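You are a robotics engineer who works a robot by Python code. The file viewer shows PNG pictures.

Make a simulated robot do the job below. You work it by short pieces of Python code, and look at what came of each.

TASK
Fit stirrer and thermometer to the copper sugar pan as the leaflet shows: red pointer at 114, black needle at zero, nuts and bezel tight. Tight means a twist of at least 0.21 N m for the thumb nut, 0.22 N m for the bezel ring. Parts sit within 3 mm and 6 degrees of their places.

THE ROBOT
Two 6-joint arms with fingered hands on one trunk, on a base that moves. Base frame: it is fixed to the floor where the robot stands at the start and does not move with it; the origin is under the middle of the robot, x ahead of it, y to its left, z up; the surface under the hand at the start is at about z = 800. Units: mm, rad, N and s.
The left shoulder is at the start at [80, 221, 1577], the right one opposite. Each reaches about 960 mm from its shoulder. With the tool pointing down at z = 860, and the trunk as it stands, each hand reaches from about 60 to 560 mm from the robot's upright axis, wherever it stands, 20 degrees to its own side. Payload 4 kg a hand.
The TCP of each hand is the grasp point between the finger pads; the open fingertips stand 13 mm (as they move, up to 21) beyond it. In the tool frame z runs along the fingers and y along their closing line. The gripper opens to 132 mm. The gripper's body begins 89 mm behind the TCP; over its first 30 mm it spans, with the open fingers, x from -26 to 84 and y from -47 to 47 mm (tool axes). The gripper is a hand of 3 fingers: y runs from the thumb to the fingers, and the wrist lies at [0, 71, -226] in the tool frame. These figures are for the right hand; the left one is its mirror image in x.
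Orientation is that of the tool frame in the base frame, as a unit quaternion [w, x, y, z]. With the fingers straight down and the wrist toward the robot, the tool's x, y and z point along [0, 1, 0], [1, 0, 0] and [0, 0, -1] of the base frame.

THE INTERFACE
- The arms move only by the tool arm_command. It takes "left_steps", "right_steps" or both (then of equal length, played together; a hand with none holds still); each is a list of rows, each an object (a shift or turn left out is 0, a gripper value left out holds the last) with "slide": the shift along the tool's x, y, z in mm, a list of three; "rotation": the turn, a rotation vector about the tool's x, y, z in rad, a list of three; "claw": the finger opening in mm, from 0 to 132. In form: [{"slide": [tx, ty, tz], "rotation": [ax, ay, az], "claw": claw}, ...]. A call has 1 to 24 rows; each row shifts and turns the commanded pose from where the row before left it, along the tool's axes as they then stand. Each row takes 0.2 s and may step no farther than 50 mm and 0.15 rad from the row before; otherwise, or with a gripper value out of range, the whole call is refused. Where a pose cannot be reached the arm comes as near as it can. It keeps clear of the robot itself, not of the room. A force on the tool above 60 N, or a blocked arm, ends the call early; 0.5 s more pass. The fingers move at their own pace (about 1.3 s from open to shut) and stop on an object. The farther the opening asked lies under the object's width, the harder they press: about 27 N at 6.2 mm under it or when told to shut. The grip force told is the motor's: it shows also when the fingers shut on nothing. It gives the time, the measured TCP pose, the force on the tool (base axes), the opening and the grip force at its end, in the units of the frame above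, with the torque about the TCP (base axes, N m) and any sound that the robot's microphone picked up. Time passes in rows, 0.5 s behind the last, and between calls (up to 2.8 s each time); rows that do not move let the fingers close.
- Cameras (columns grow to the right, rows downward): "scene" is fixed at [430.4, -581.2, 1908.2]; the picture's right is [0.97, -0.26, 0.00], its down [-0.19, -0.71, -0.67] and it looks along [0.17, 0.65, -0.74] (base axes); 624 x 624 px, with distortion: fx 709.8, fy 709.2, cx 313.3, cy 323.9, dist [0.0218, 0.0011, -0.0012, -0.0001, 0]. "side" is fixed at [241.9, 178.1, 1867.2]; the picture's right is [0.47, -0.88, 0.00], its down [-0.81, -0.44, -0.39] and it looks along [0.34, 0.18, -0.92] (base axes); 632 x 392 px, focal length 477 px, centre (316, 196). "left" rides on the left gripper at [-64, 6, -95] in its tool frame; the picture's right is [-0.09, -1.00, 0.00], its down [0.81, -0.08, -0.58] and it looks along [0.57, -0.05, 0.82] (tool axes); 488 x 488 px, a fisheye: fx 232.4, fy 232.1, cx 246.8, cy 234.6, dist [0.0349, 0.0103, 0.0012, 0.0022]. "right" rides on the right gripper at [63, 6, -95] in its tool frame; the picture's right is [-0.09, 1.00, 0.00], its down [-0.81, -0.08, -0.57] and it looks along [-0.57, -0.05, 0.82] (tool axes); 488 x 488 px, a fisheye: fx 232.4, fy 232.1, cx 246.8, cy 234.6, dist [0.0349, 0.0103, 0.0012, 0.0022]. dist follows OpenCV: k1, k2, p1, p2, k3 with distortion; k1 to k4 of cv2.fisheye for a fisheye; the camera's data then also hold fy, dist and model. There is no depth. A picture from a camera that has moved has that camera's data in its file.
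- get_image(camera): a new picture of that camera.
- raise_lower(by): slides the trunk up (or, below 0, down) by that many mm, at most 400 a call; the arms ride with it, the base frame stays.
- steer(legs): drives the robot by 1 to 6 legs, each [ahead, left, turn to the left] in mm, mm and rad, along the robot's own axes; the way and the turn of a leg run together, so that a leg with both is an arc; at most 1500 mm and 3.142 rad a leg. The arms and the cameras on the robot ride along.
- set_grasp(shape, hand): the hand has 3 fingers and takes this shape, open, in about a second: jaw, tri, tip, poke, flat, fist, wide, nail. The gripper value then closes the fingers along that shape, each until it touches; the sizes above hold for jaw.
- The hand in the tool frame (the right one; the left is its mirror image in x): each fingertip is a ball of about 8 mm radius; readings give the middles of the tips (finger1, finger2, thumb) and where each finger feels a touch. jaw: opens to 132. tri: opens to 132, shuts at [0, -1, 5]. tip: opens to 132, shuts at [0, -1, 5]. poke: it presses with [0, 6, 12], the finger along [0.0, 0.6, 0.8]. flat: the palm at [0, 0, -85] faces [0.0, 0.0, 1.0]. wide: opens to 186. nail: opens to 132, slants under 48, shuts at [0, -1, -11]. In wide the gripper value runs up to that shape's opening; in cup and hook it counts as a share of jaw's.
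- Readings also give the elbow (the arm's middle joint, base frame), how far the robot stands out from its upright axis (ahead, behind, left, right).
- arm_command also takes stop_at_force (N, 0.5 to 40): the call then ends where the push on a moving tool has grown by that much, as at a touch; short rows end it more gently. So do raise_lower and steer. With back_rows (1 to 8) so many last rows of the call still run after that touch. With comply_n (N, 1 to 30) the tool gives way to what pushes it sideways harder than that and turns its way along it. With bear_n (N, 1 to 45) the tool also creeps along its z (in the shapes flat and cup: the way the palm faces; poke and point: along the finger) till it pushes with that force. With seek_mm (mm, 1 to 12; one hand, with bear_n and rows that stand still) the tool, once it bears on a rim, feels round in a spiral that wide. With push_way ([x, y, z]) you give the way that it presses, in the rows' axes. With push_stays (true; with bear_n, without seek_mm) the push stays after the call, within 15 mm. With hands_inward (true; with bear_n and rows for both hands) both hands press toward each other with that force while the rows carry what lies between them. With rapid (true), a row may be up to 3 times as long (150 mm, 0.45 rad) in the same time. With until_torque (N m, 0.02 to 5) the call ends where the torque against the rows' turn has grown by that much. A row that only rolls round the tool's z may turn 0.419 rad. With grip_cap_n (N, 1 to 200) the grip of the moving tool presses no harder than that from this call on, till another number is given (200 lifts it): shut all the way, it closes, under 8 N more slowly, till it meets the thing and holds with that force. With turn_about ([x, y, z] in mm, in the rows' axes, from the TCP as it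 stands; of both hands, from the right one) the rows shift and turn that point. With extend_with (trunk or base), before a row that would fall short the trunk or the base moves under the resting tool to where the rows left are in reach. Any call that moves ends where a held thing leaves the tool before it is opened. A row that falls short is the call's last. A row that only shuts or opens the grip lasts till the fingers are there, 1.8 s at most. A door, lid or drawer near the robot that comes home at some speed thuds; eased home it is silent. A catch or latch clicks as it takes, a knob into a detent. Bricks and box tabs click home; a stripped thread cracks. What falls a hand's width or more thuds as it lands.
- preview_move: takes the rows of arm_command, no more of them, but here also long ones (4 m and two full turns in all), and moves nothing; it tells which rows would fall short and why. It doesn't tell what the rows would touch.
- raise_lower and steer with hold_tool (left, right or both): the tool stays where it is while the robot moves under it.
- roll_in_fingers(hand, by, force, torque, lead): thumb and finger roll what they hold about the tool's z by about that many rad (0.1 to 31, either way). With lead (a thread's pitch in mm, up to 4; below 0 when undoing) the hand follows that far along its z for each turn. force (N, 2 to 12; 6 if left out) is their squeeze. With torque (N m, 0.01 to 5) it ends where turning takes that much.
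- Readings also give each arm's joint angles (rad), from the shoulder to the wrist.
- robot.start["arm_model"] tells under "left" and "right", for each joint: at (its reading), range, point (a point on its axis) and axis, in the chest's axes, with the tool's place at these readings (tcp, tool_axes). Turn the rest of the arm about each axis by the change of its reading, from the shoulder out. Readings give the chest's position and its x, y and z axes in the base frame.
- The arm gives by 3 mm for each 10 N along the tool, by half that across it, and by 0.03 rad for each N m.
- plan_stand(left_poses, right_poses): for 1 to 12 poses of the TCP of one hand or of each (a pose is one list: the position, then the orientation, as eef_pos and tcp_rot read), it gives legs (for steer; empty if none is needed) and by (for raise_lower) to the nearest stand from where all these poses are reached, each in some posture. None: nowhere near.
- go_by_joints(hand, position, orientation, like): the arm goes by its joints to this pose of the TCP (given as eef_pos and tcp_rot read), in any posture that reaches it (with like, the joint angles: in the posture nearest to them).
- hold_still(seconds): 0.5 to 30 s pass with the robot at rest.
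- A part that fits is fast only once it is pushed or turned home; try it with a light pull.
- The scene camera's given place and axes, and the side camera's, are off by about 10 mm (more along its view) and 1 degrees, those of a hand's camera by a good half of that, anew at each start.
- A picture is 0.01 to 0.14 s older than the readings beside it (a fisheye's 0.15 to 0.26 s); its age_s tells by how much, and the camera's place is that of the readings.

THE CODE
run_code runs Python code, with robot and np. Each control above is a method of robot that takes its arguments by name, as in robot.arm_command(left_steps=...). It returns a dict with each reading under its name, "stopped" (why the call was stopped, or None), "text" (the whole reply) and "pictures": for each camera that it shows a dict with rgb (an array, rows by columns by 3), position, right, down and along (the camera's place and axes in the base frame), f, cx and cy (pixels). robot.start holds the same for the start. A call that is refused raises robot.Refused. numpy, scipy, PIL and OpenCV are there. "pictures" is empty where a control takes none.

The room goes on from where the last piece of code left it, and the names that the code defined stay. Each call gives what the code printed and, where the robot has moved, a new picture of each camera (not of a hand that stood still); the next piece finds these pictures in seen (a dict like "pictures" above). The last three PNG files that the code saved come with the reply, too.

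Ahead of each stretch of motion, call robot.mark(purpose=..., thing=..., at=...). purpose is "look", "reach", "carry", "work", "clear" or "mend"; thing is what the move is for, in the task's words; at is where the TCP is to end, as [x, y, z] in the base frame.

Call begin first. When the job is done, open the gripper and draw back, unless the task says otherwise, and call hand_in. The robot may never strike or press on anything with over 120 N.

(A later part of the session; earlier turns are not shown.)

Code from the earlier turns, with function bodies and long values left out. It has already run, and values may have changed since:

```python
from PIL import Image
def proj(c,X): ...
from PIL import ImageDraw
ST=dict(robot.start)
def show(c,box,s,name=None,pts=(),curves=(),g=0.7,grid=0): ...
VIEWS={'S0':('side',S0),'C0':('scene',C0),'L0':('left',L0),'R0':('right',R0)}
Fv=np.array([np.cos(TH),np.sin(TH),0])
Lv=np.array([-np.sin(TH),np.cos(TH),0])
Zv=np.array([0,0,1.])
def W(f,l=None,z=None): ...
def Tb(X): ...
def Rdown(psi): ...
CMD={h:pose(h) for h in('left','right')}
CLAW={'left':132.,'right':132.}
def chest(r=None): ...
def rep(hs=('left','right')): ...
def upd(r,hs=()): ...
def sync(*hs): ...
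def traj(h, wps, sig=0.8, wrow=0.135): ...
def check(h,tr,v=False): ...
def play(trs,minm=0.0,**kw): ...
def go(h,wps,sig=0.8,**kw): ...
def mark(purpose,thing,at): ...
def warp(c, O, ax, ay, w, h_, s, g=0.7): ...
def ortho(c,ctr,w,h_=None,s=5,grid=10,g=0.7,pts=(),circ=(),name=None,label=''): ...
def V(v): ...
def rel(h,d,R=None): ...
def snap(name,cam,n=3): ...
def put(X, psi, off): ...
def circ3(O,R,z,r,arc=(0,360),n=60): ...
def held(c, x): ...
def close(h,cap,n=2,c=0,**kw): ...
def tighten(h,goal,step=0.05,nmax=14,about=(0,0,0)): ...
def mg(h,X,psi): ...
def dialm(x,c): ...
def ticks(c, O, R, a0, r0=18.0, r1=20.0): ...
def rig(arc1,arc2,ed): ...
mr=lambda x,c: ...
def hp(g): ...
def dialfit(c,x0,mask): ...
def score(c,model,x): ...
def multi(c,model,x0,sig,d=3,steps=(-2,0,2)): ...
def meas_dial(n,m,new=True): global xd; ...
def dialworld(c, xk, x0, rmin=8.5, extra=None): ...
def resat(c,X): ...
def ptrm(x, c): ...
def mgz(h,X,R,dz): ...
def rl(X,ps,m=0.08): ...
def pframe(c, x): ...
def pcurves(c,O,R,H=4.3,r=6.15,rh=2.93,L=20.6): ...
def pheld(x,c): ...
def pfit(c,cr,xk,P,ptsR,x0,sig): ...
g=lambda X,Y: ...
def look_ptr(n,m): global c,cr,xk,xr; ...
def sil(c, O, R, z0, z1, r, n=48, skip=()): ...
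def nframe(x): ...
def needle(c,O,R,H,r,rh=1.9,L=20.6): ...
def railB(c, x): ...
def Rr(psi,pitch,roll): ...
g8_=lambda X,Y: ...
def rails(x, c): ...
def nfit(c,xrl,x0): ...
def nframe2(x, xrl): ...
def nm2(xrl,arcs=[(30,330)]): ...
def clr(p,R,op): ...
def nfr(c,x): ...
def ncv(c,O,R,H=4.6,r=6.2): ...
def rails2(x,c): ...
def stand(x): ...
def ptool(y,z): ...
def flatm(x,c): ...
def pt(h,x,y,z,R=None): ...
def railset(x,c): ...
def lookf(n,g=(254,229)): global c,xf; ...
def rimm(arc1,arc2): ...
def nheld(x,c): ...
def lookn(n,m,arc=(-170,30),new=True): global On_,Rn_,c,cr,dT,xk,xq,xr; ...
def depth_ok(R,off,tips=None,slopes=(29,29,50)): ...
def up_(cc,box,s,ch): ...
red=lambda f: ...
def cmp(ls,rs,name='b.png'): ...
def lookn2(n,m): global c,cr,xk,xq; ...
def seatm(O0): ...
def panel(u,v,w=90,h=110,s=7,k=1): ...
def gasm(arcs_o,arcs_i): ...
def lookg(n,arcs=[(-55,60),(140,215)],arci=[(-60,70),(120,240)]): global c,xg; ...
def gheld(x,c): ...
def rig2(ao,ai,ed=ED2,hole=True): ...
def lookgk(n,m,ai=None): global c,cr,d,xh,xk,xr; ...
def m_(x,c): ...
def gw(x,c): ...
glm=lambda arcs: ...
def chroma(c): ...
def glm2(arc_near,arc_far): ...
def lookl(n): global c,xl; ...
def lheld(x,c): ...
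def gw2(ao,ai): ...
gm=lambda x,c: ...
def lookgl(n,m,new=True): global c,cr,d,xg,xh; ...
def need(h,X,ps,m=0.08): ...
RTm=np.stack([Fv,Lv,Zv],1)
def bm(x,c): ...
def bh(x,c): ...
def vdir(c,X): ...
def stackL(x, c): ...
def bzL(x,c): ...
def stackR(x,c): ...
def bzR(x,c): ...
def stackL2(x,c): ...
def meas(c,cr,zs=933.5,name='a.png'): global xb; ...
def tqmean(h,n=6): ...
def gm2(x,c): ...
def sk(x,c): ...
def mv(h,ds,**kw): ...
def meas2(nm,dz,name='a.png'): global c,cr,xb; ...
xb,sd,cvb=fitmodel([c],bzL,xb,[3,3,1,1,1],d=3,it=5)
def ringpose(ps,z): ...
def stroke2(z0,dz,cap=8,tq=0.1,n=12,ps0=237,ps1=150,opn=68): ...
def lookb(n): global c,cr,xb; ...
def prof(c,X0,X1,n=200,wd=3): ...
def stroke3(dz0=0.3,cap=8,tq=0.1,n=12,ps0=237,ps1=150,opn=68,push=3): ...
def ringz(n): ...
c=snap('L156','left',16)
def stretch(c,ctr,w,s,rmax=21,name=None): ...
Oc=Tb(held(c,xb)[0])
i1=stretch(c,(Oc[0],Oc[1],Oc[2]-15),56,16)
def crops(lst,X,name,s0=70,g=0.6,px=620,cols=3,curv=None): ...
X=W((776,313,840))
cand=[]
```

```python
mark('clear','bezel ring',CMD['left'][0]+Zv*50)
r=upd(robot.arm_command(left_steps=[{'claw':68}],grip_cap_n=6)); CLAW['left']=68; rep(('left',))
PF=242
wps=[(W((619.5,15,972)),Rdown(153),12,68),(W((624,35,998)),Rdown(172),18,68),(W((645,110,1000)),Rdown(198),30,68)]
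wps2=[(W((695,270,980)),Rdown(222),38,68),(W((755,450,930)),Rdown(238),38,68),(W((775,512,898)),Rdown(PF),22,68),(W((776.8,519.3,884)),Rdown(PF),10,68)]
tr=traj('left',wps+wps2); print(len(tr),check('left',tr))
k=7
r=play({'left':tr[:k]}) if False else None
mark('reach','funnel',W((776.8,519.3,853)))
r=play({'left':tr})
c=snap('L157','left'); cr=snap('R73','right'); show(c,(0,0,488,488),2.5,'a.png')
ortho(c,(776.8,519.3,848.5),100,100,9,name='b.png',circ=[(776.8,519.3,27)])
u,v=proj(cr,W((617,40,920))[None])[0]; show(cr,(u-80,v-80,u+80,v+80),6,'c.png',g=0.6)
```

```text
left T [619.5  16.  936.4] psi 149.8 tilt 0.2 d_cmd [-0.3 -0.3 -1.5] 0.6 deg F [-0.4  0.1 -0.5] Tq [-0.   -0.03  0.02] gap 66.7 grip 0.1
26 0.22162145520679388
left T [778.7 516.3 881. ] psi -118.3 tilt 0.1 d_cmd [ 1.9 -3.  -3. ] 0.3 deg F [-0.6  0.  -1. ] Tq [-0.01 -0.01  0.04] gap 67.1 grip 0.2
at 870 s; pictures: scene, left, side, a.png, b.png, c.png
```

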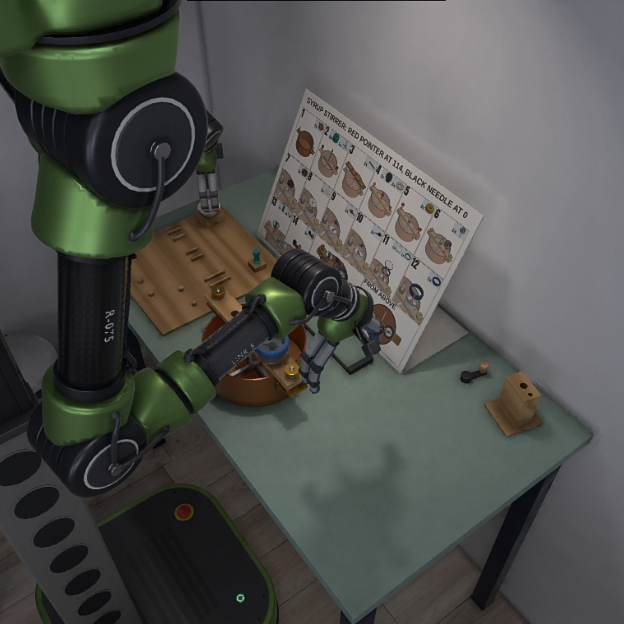

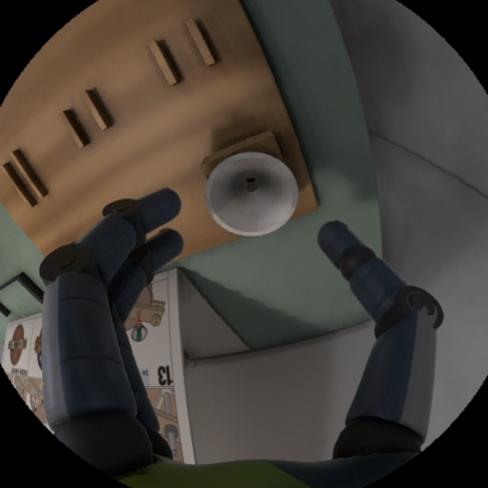

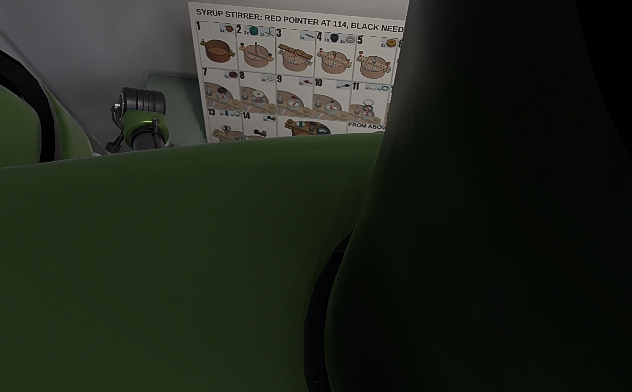

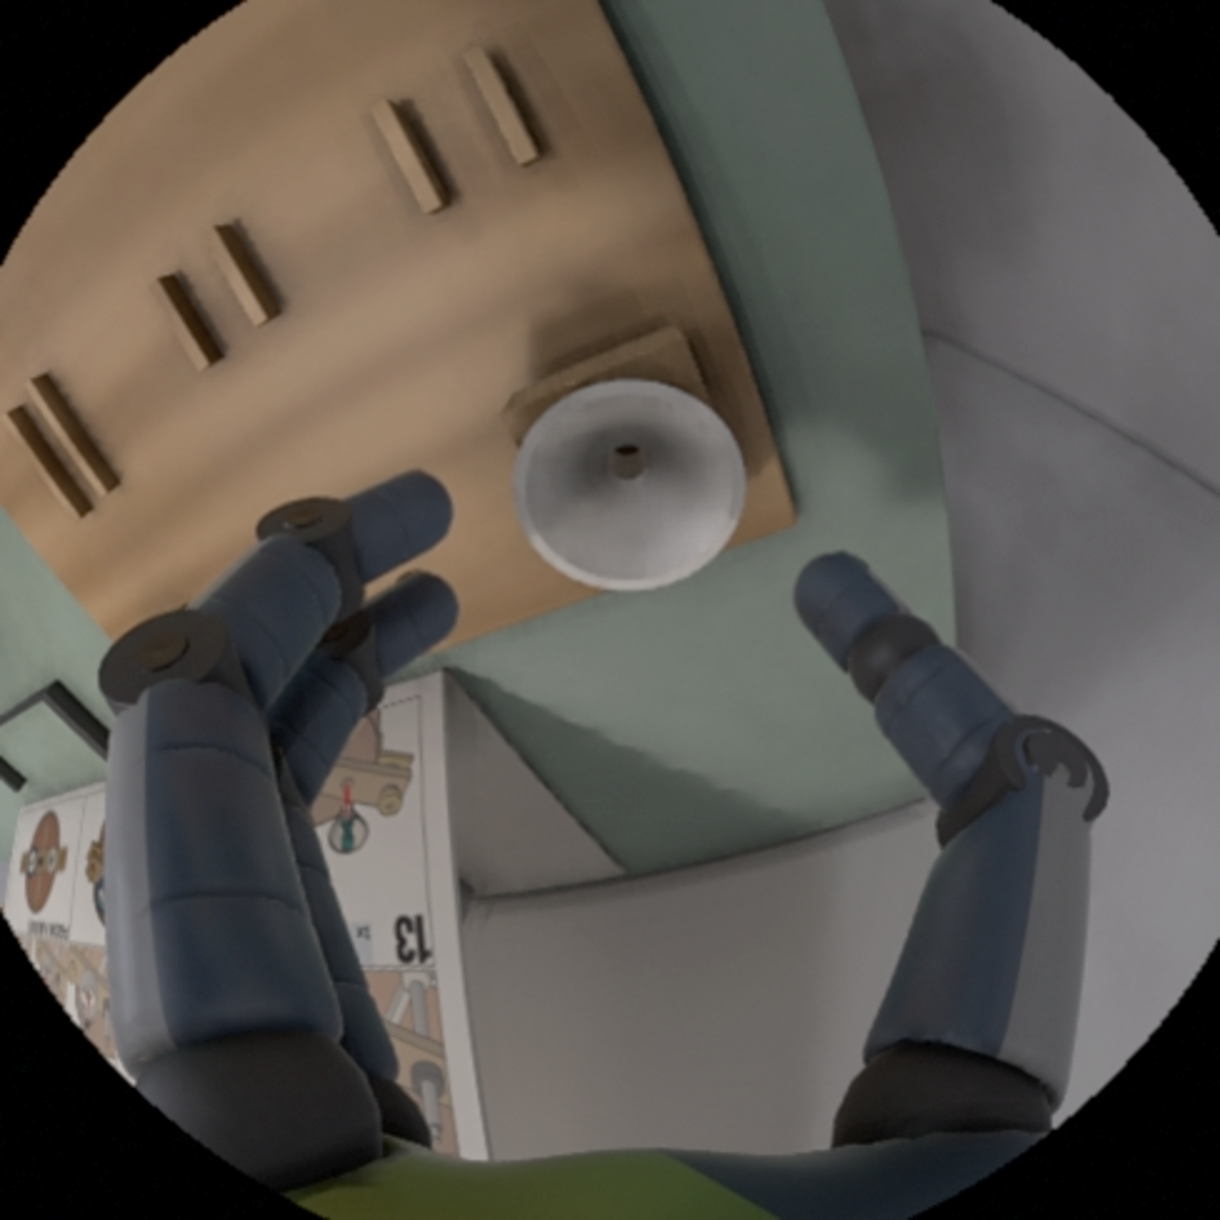

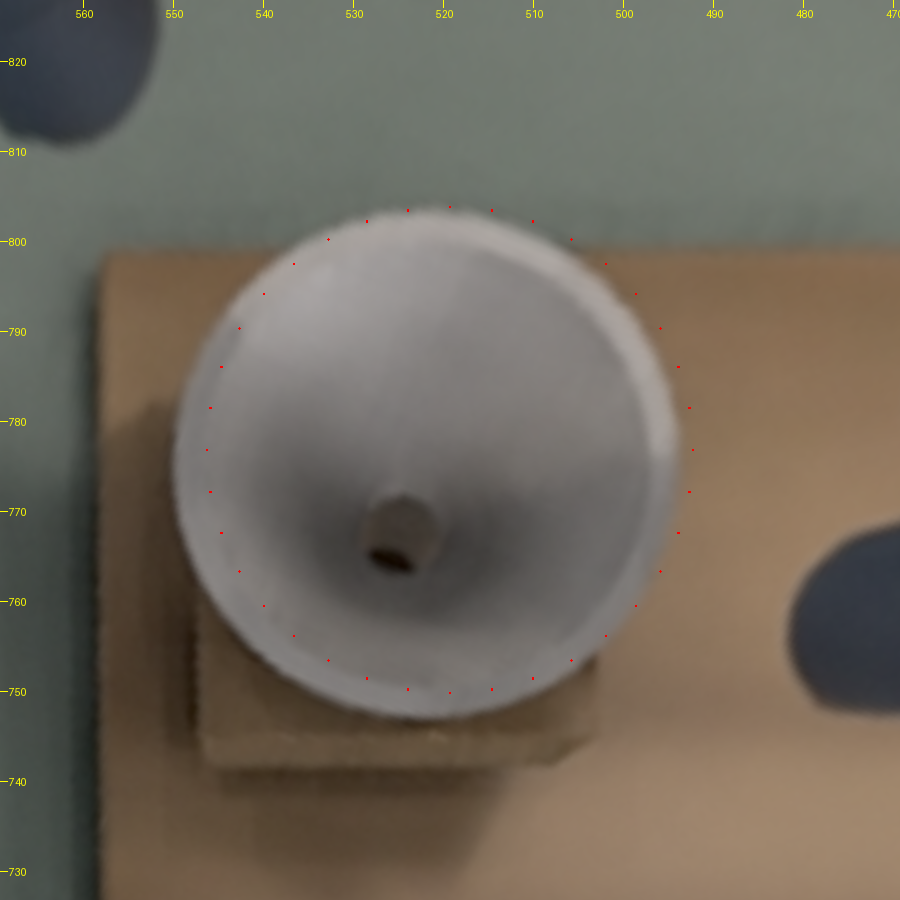

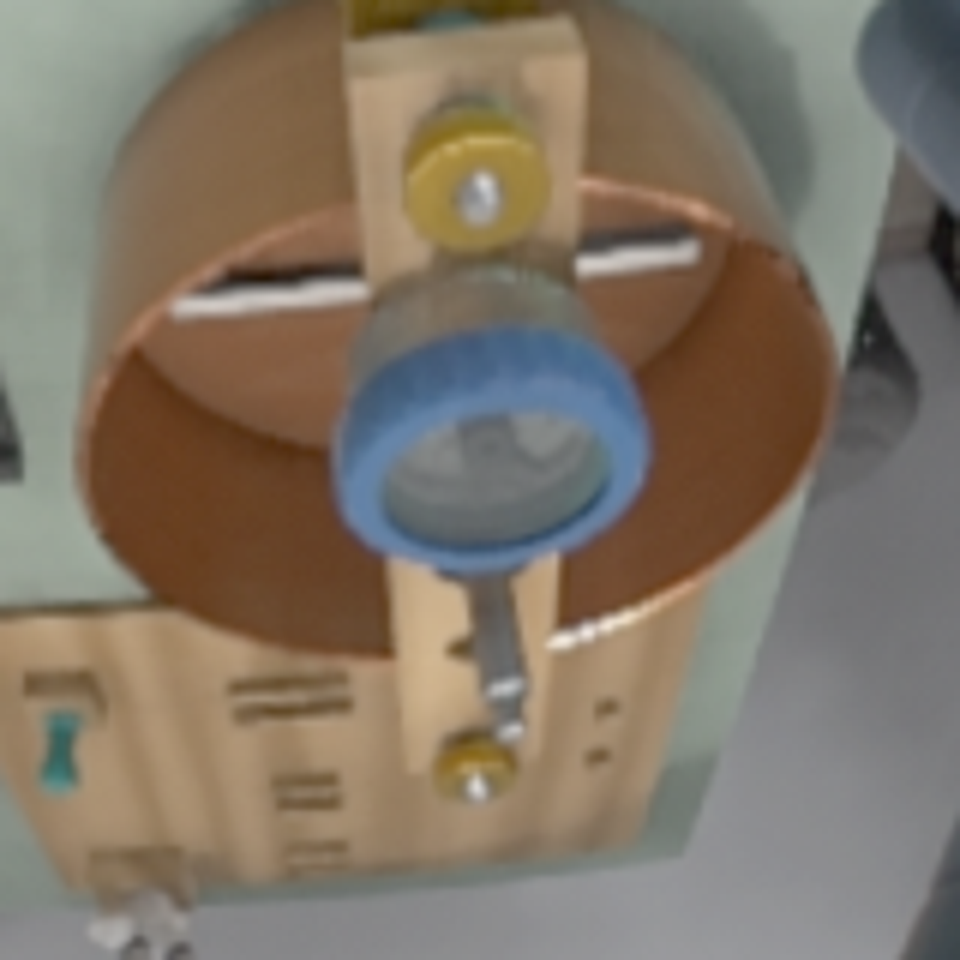

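```python
def fm(x,c): return [circ3(W(x[:3]),RTm,0,x[3],(0,355),72)]
res={}
for n in ('L3','L4','L14','L15','L97','L98','L157'):
    c_=V(n); out=[]
    for r_ in (27,28):
        x0=[776.8,519.3,848.5,r_] if n!='L157' else [776.3,521.5,848.5+(28.1-r_)*4.6,r_]
        s,x,sd,cv=multi(c_,fm,x0,[4,4,5,.001],d=5,steps=(-1.5,1.5)); out.append(x[:3])
        print(n,r_,x.round(1),sd.round(2)[:3],round(s,2),'cam',Tb(c_['position']).round(0),'dz meas-cmd %.1f'%(c_['read'][0][2]-c_['tool'][0][2]))
    res[n]=out
for r_ in (26.5,27,27.5,28,28.5):
    P=np.array([o[0]+(o[1]-o[0])*(r_-27) for o in res.values()]); print(r_,P.mean(0).round(1),P.std(0).round(2),P[-1].round(1))
```

```text
Traceback (most recent call last):
  File "code286", line 8, in <module>
    print(n,r_,x.round(1),sd.round(2)[:3],round(s,2),'cam',Tb(c_['position']).round(0),'dz meas-cmd %.1f'%(c_['read'][0][2]-c_['tool'][0][2]))
                                                                                                           ~~^^^^^^^^
KeyError: 'read'
at 870 s; pictures: none, as the robot has not moved
```

```python
res={}
for n in ('L3','L4','L14','L15','L97','L98','L157'):
    c_=V(n); out=[]
    for r_ in (27,28):
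        x0=[776.8,519.3,848.5,r_] if n!='L157' else [776.3,521.5,848.5+(28.1-r_)*4.6,r_]
        s,x,sd,cv=multi(c_,fm,x0,[4,4,5,.001],d=5,steps=(-1.5,1.5)); out.append(x[:3])
        print(n,r_,x.round(1),sd.round(2)[:3],round(s,2),'cam',Tb(c_['position']).round(0),('dz %.1f'%(c_['read'][0][2]-c_['tool'][0][2])) if 'read' in c_ else '')
    res[n]=out
for r_ in (26.5,27,27.5,28,28.5):
    P=np.array([o[0]+(o[1]-o[0])*(r_-27) for o in res.values()]); print(r_,P.mean(0).round(1),P.std(0).round(2),P[-1].round(1))
```

```text
L3 27 [775.2 518.4 851.2  27. ] [0.25 0.09 0.2 ] 0.86 cam [651. 491. 941.] 
L3 28 [779.8 519.4 847.9  28. ] [0.26 0.09 0.2 ] 0.86 cam [651. 491. 941.] 
L4 27 [775.3 518.8 850.9  27. ] [0.27 0.09 0.14] 0.85 cam [652. 489. 914.] 
L4 28 [779.8 519.9 848.6  28. ] [0.28 0.09 0.15] 0.86 cam [652. 489. 914.] 
L14 27 [775.3 518.8 851.7  27. ] [0.04 0.06 0.11] 0.91 cam [753. 479. 951.] dz -0.6
L14 28 [776.1 520.3 848.1  28. ] [0.04 0.06 0.11] 0.91 cam [753. 479. 951.] dz -0.6
L15 27 [775.1 519.5 851.   27. ] [0.06 0.04 0.1 ] 0.63 cam [753. 479. 923.] dz 0.5
L15 28 [776.  521.1 848.3  28. ] [0.06 0.04 0.11] 0.63 cam [753. 479. 923.] dz 0.5
L97 27 [777.  517.8 851.1  27. ] [0.04 0.04 0.05] 0.7 cam [730. 527. 898.] dz 0.3
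L97 28 [778.7 517.4 849.4  28. ] [0.04 0.04 0.05] 0.7 cam [730. 527. 898.] dz 0.3
L98 27 [780.1 515.8 844.8  27. ] [0.1  0.07 0.13] 0.43 cam [721. 520. 902.] dz -0.1
L98 28 [777.  516.7 846.2  28. ] [0.08 0.08 0.12] 0.25 cam [721. 520. 902.] dz -0.1
L157 27 [772.8 522.8 853.5  27. ] [0.09 0.06 0.19] 0.84 cam [718. 543. 974.] dz -3.0
L157 28 [774.9 522.1 849.1  28. ] [0.1  0.06 0.19] 0.84 cam [718. 543. 974.] dz -3.0
26.5 [775.  518.5 851.8] [3.05 2.17 3.36] [771.8 523.2 855.8]
27 [775.8 518.8 850.6] [2.08 1.96 2.52] [772.8 522.8 853.5]
27.5 [776.6 519.2 849.4] [1.54 1.83 1.7 ] [773.9 522.5 851.3]
28 [777.5 519.5 848.2] [1.82 1.78 0.98] [774.9 522.1 849.1]
28.5 [778.3 519.9 847. ] [2.69 1.82 0.73] [775.9 521.7 846.9]
at 870 s; pictures: none, as the robot has not moved
```

```python
RF=Rdown(PF); p1,_=put((773.0,522.7,853.1+14),RF,(0,0.6,3.8)); p2,_=put((773.0,522.7,853.1),RF,(0,0.6,3.8))
r=go('left',[(p1,RF,6,64),(p2,RF,4,62)],sig=0.5,stop_at_force=3)
def fh(x,c):
    O,R=held(c,x); return [circ3(O,R,0,27.1,(0,355),72)]
c=snap('L158','left'); s,xf,sd,cv=multi(c,fh,[0,0.6,3.8,0,0],[3,3,3,.7,.7],d=4,steps=(-1.5,1.5)); print(xf.round(2),sd.round(2),s)
show(c,(110,120,390,320),6,'a.png',curves=cv[0],g=0.6)
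```

```text
left T [774.9 519.5 854.4] psi -118.3 tilt 0.1 d_cmd [ 1.7 -3.7 -2.5] 0.3 deg F [ 0.2  0.6 -0.5] Tq [-0.01  0.    0.02] gap 62.3 grip 0.0
[ 0.67  0.36  4.18 -0.13  0.26] [0.12 0.06 0.21 0.3  0.3 ] 0.8313229538572302
at 872 s; pictures: scene, left, side, a.png
```

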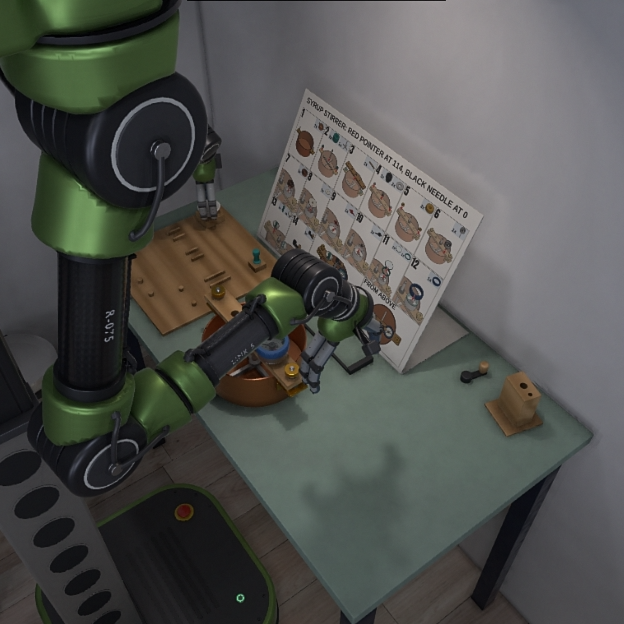

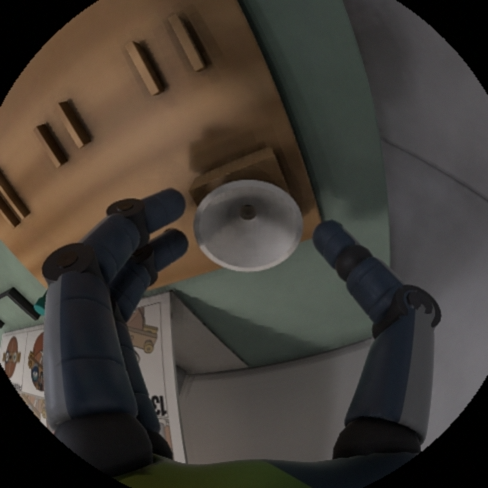

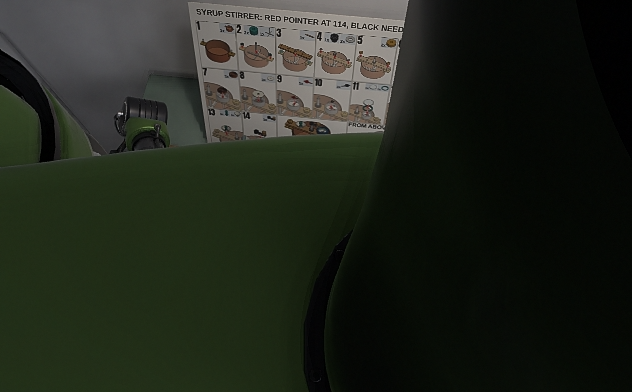

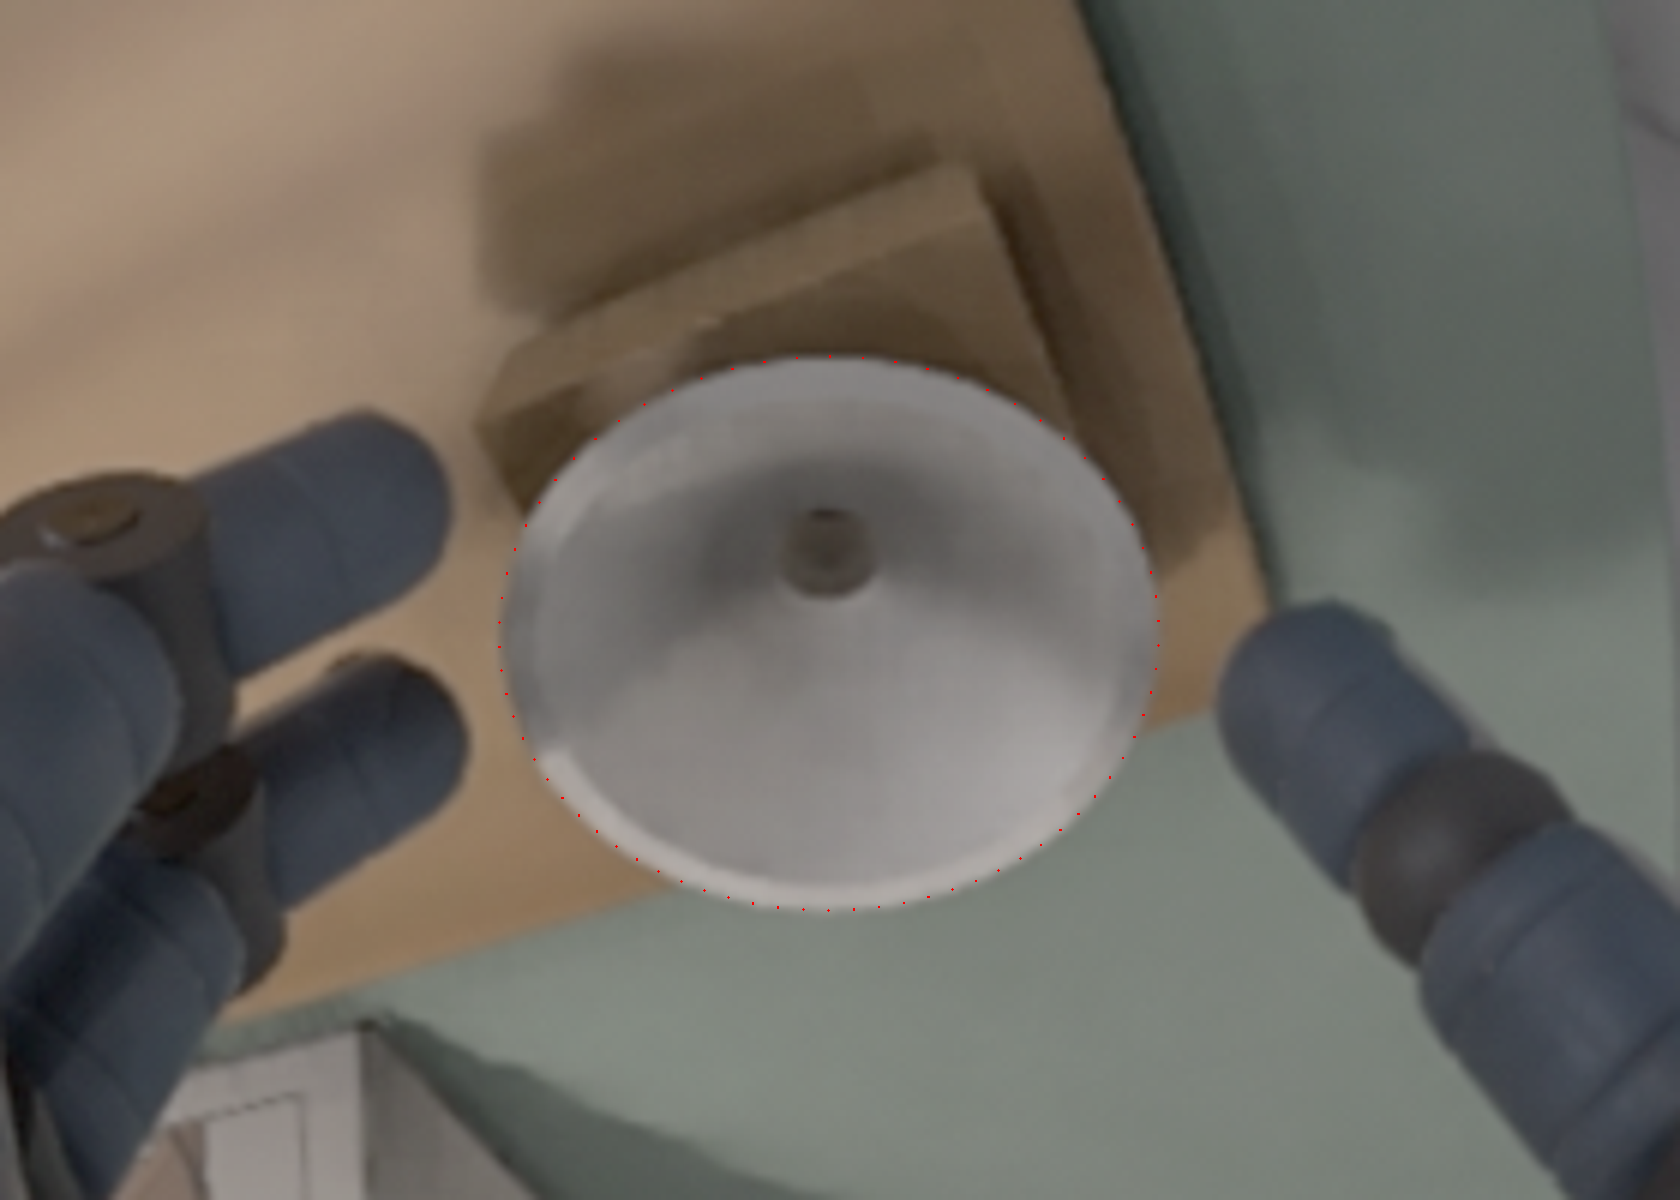

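```python
p,R=CMD['left']; r=play({'left':[(p+R@np.array([1.0,0,0.7]),R,62)]})
r=close('left',4,2)
c=snap('L159','left'); s,xf,sd,cv=multi(c,fh,[0,0.6,3.5,0,0],[3,3,3,3,3],d=4,steps=(-1.5,1.5)); print(xf.round(2),sd.round(2),s)
show(c,(110,120,390,320),6,'a.png',curves=cv[0],g=0.6)
```

```text
left T [776.7 520.  853.1] psi -118.3 tilt 0.1 d_cmd [ 2.5 -2.7 -3.1] 0.3 deg F [ 0.2 -0.7 -1.1] Tq [-0.02 -0.03 -0.01] gap 62.3 grip 0.1
left T [776.6 519.8 853.1] psi -118.3 tilt 0.1 d_cmd [ 2.4 -2.9 -3.1] 0.3 deg F [0.1 0.3 0.1] Tq [-0.02 -0.    0.  ] gap 48.2 grip 3.9
[[-12.2, 32.1, 5.6], [11.9, 32.4, 5.1], [-0.1, -32.1, 3.8]] [[-8.3, 26.7, 3.5], [7.8, 26.3, 3.4], [-0.5, -24.9, 3.0]]
[ 0.02  0.22  2.88 -0.02  2.02] [0.14 0.07 0.26 0.36 0.39] 0.7185706926811031
at 874 s; pictures: scene, left, side, a.png
```

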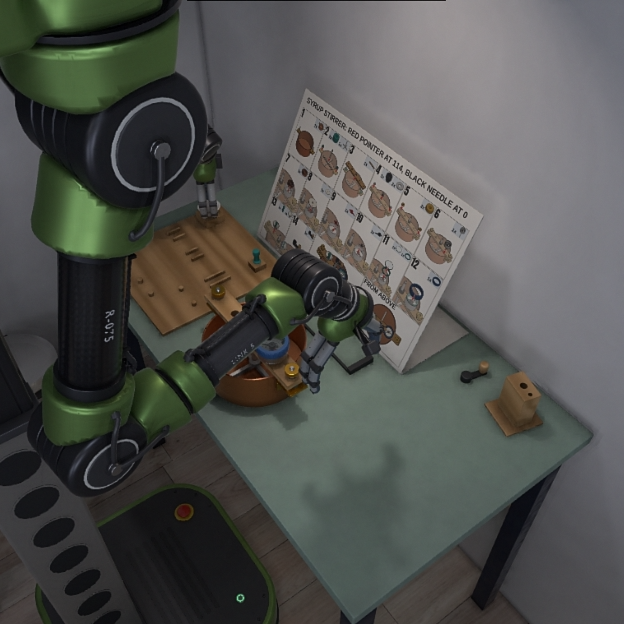

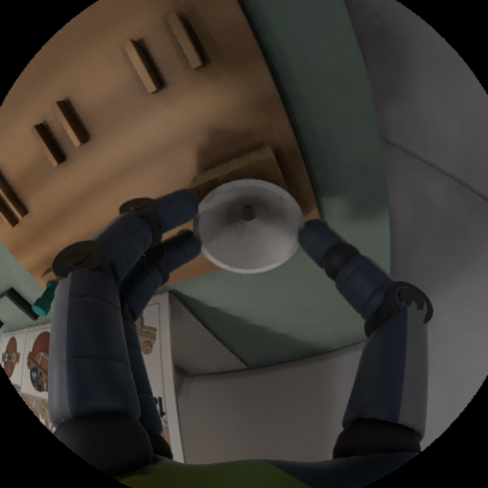

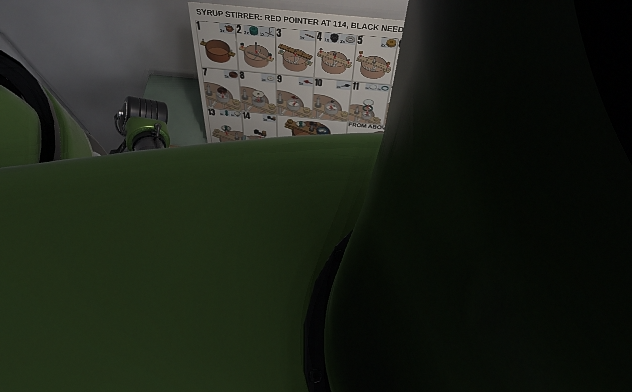

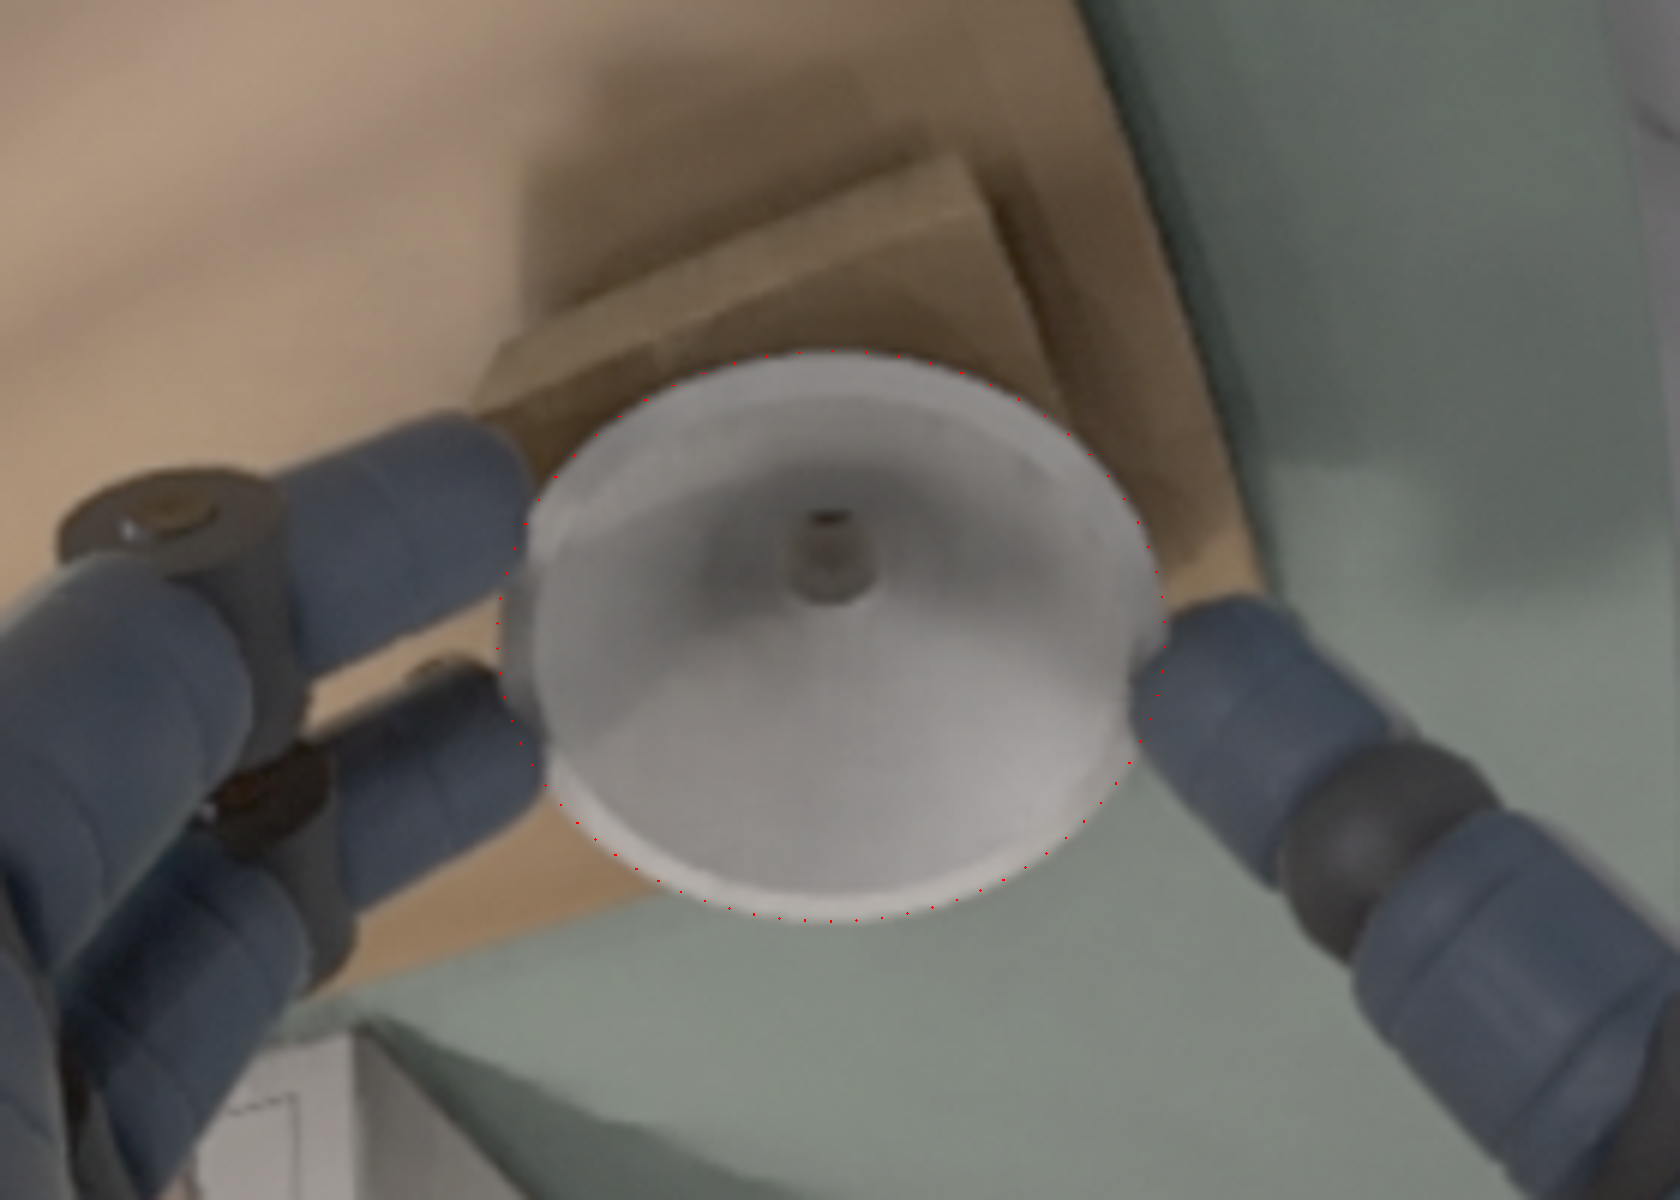

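```python
mark('carry','funnel',W((616.6,140,935)))
r=go('left',[rel('left',(0,0,30))+(6,)],sig=0.6); print(ST['left_fingertips'],r.get('left_touch'))
c=snap('L160','left'); s,xf,sd,cv=multi(c,fh,[0,0.3,2.9,0,1],[3,3,3,3,3],d=4,steps=(-1.5,1.5)); print(xf.round(2),sd.round(2),s)
show(c,(110,120,390,320),6,'a.png',curves=cv[0],g=0.6)
cs=snap('S_b','scene'); u,v=proj(cs,W((777,519,860))[None])[0]; show(cs,(u-30,v-30,u+30,v+30),12,'b.png',g=0.6)
```

```text
left T [776.6 520.1 883.2] psi -118.3 tilt 0.1 d_cmd [ 2.4 -2.7 -3. ] 0.3 deg F [-0.2 -0.1  0.3] Tq [-0.02 -0.    0.01] gap 48.1 grip 3.8
[[-12.2, 32.1, 5.6], [11.9, 32.4, 5.1], [-0.1, -32.1, 3.8]] [[-8.2, 26.9, 4.5], [8.8, 26.6, 3.6], [0.0, -24.8, 2.6]]
[0.17 0.28 3.08 0.62 1.36] [0.14 0.07 0.26 0.34 0.39] 0.7163386078947097
at 876 s; pictures: scene, left, side, a.png, b.png
```

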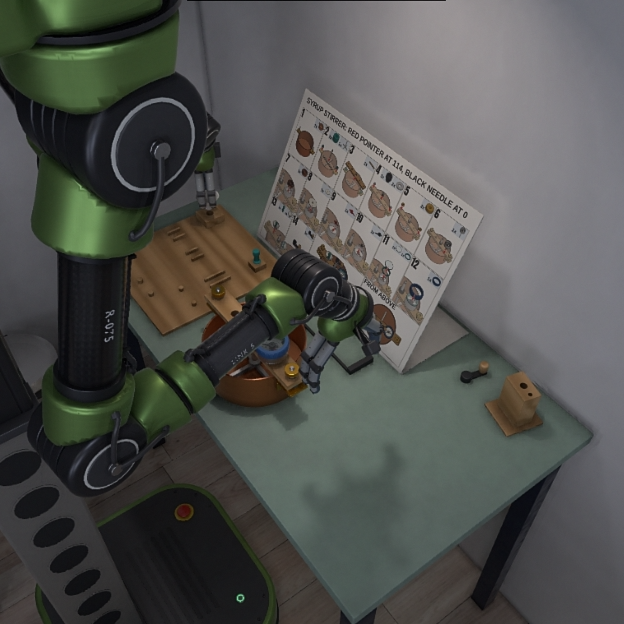

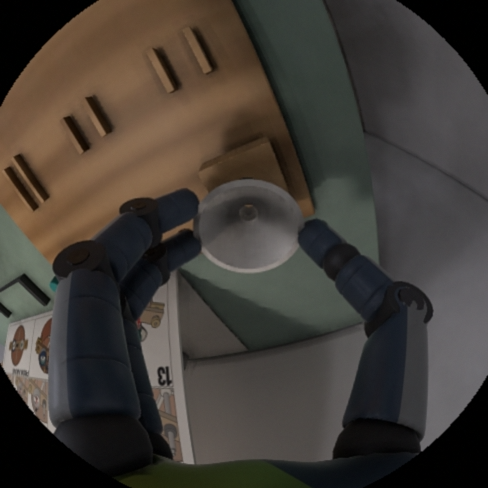

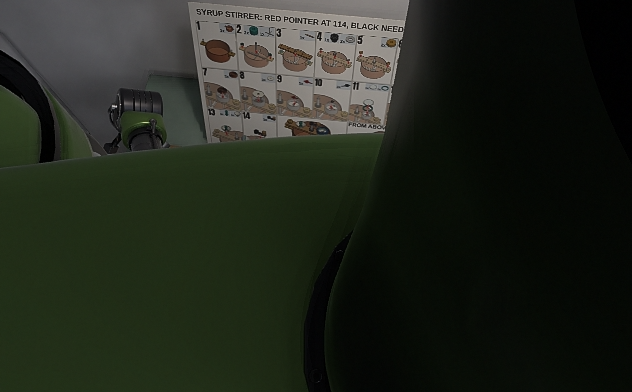

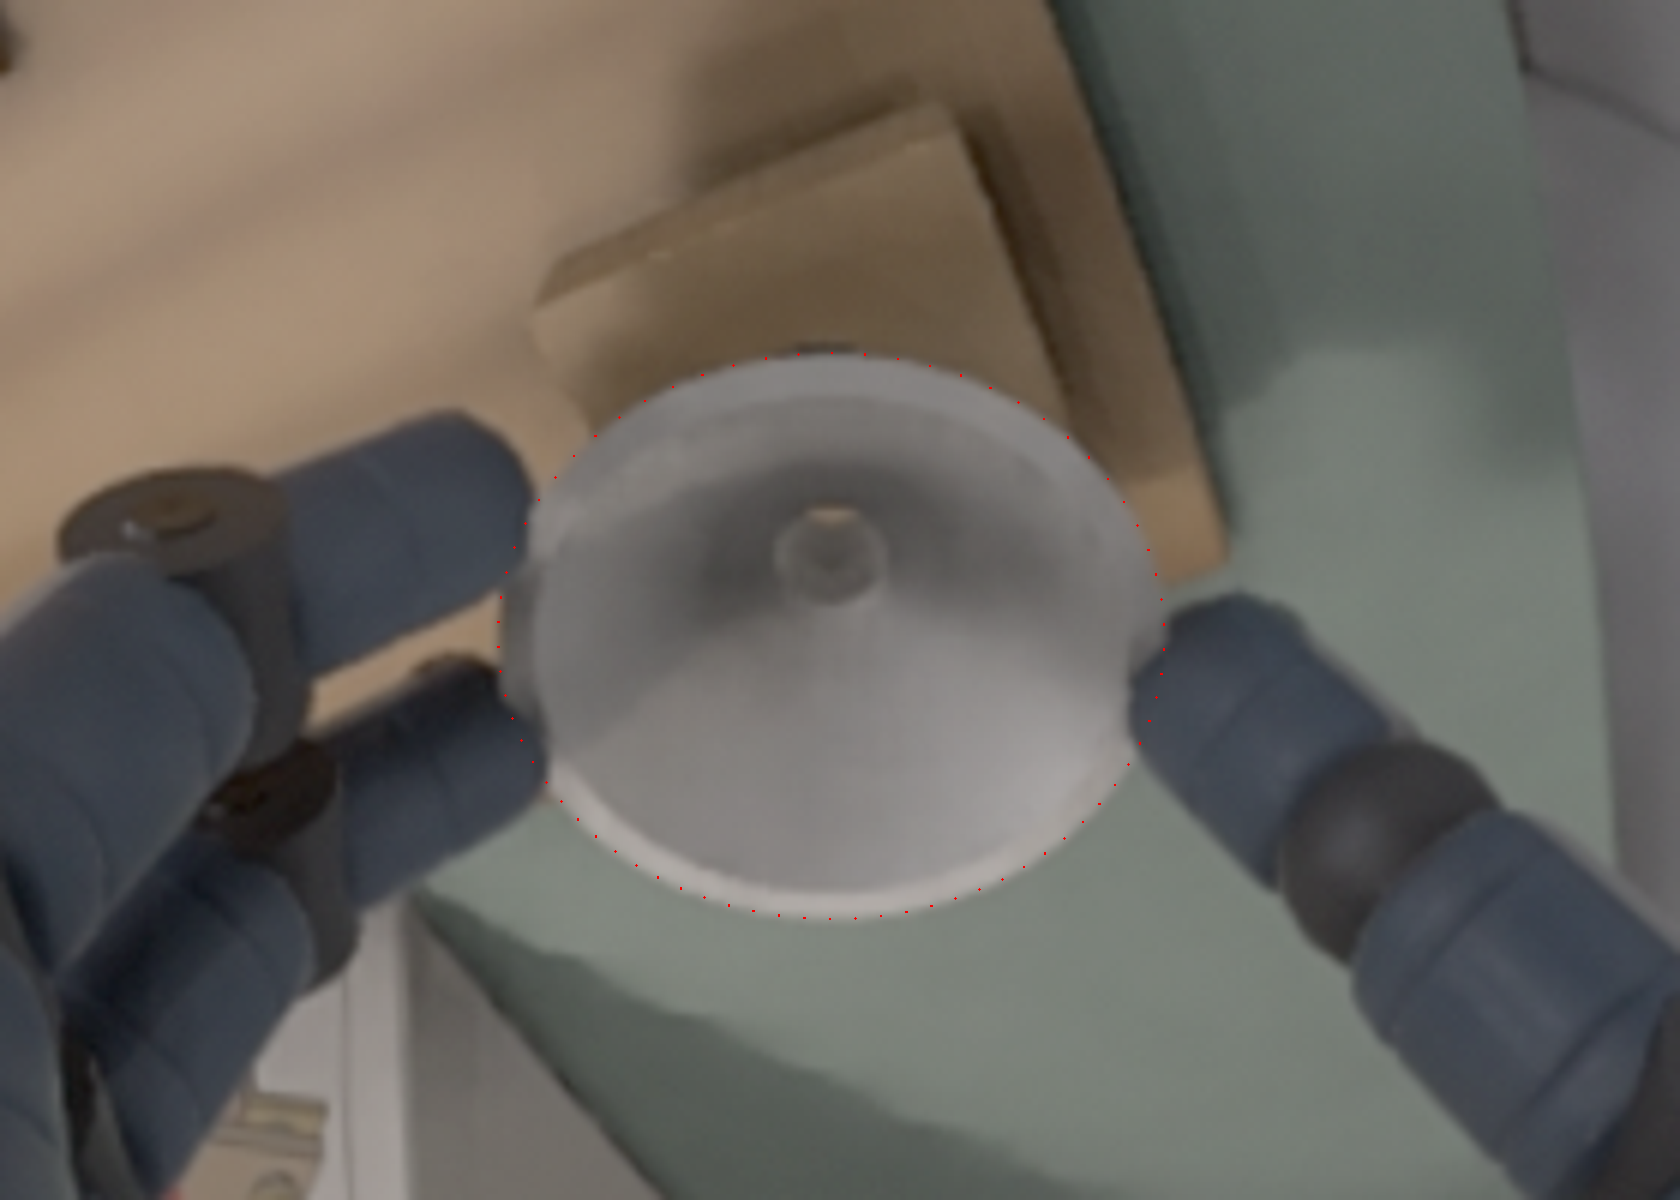

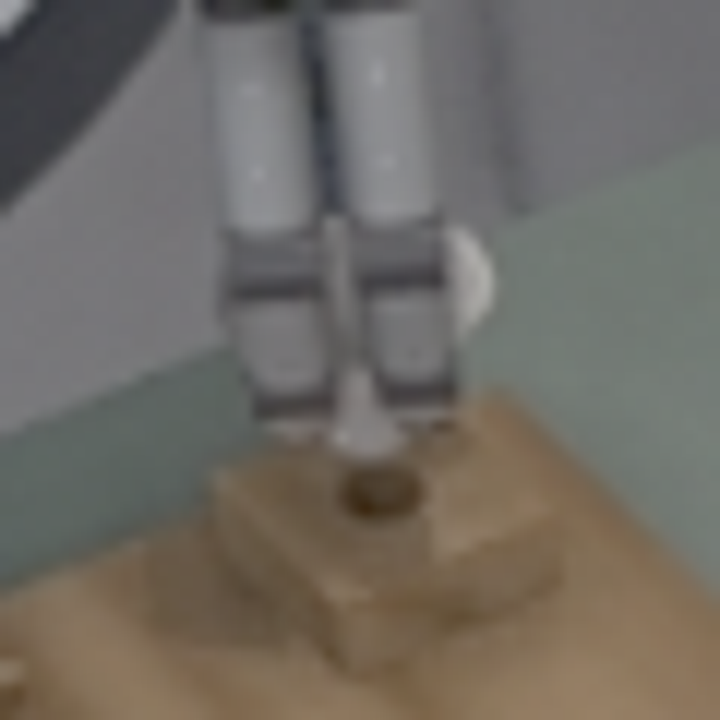

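```python
PH=205; RH=Rdown(PH)
pH,_=put((616.8,140.5,975),RH,(0.2,0.3,0))
wps=[(W((765,495,925)),Rdown(240),16),(W((735,410,968)),Rdown(233),28),(W((675,260,988)),Rdown(218),30),(W((626,158,988)),Rdown(207),22),(pH,RH,9)]
tr=traj('left',wps); print(len(tr),check('left',tr)); r=play({'left':tr}); print(ST['left_fingertips'],r.get('left_touch'))
c=snap('L161','left'); cr=snap('R74','right'); s,xf,sd,cv=multi(c,fh,xf,[3,3,3,3,3],d=3,steps=(0,)); print(xf.round(2),sd.round(2),s)
show(c,(90,40,410,340),5,'a.png',curves=cv[0],g=0.6)
u,v=proj(cr,W((617,140,935))[None])[0]; show(cr,(u-40,v-40,u+40,v+40),12,'b.png',g=0.6)
```

```text
22 0.5432880524232897
left T [617.1 139.  974.4] psi -155.2 tilt 0.1 d_cmd [ 0.1 -1.9 -0.6] 0.2 deg F [ 0.3 -0.2  0.8] Tq [ 0.05 -0.01  0.01] gap 48.0 grip 4.2
[[-12.2, 32.1, 5.6], [11.9, 32.4, 5.1], [-0.1, -32.1, 3.8]] [[-8.0, 27.8, 3.9], [9.0, 25.8, 3.8], [0.0, -25.2, 2.6]]
[0.15 0.19 2.43 0.52 1.37] [0.14 0.07 0.26 0.36 0.4 ] 0.6284014134481285
at 880 s; pictures: scene, left, side, a.png, b.png
```

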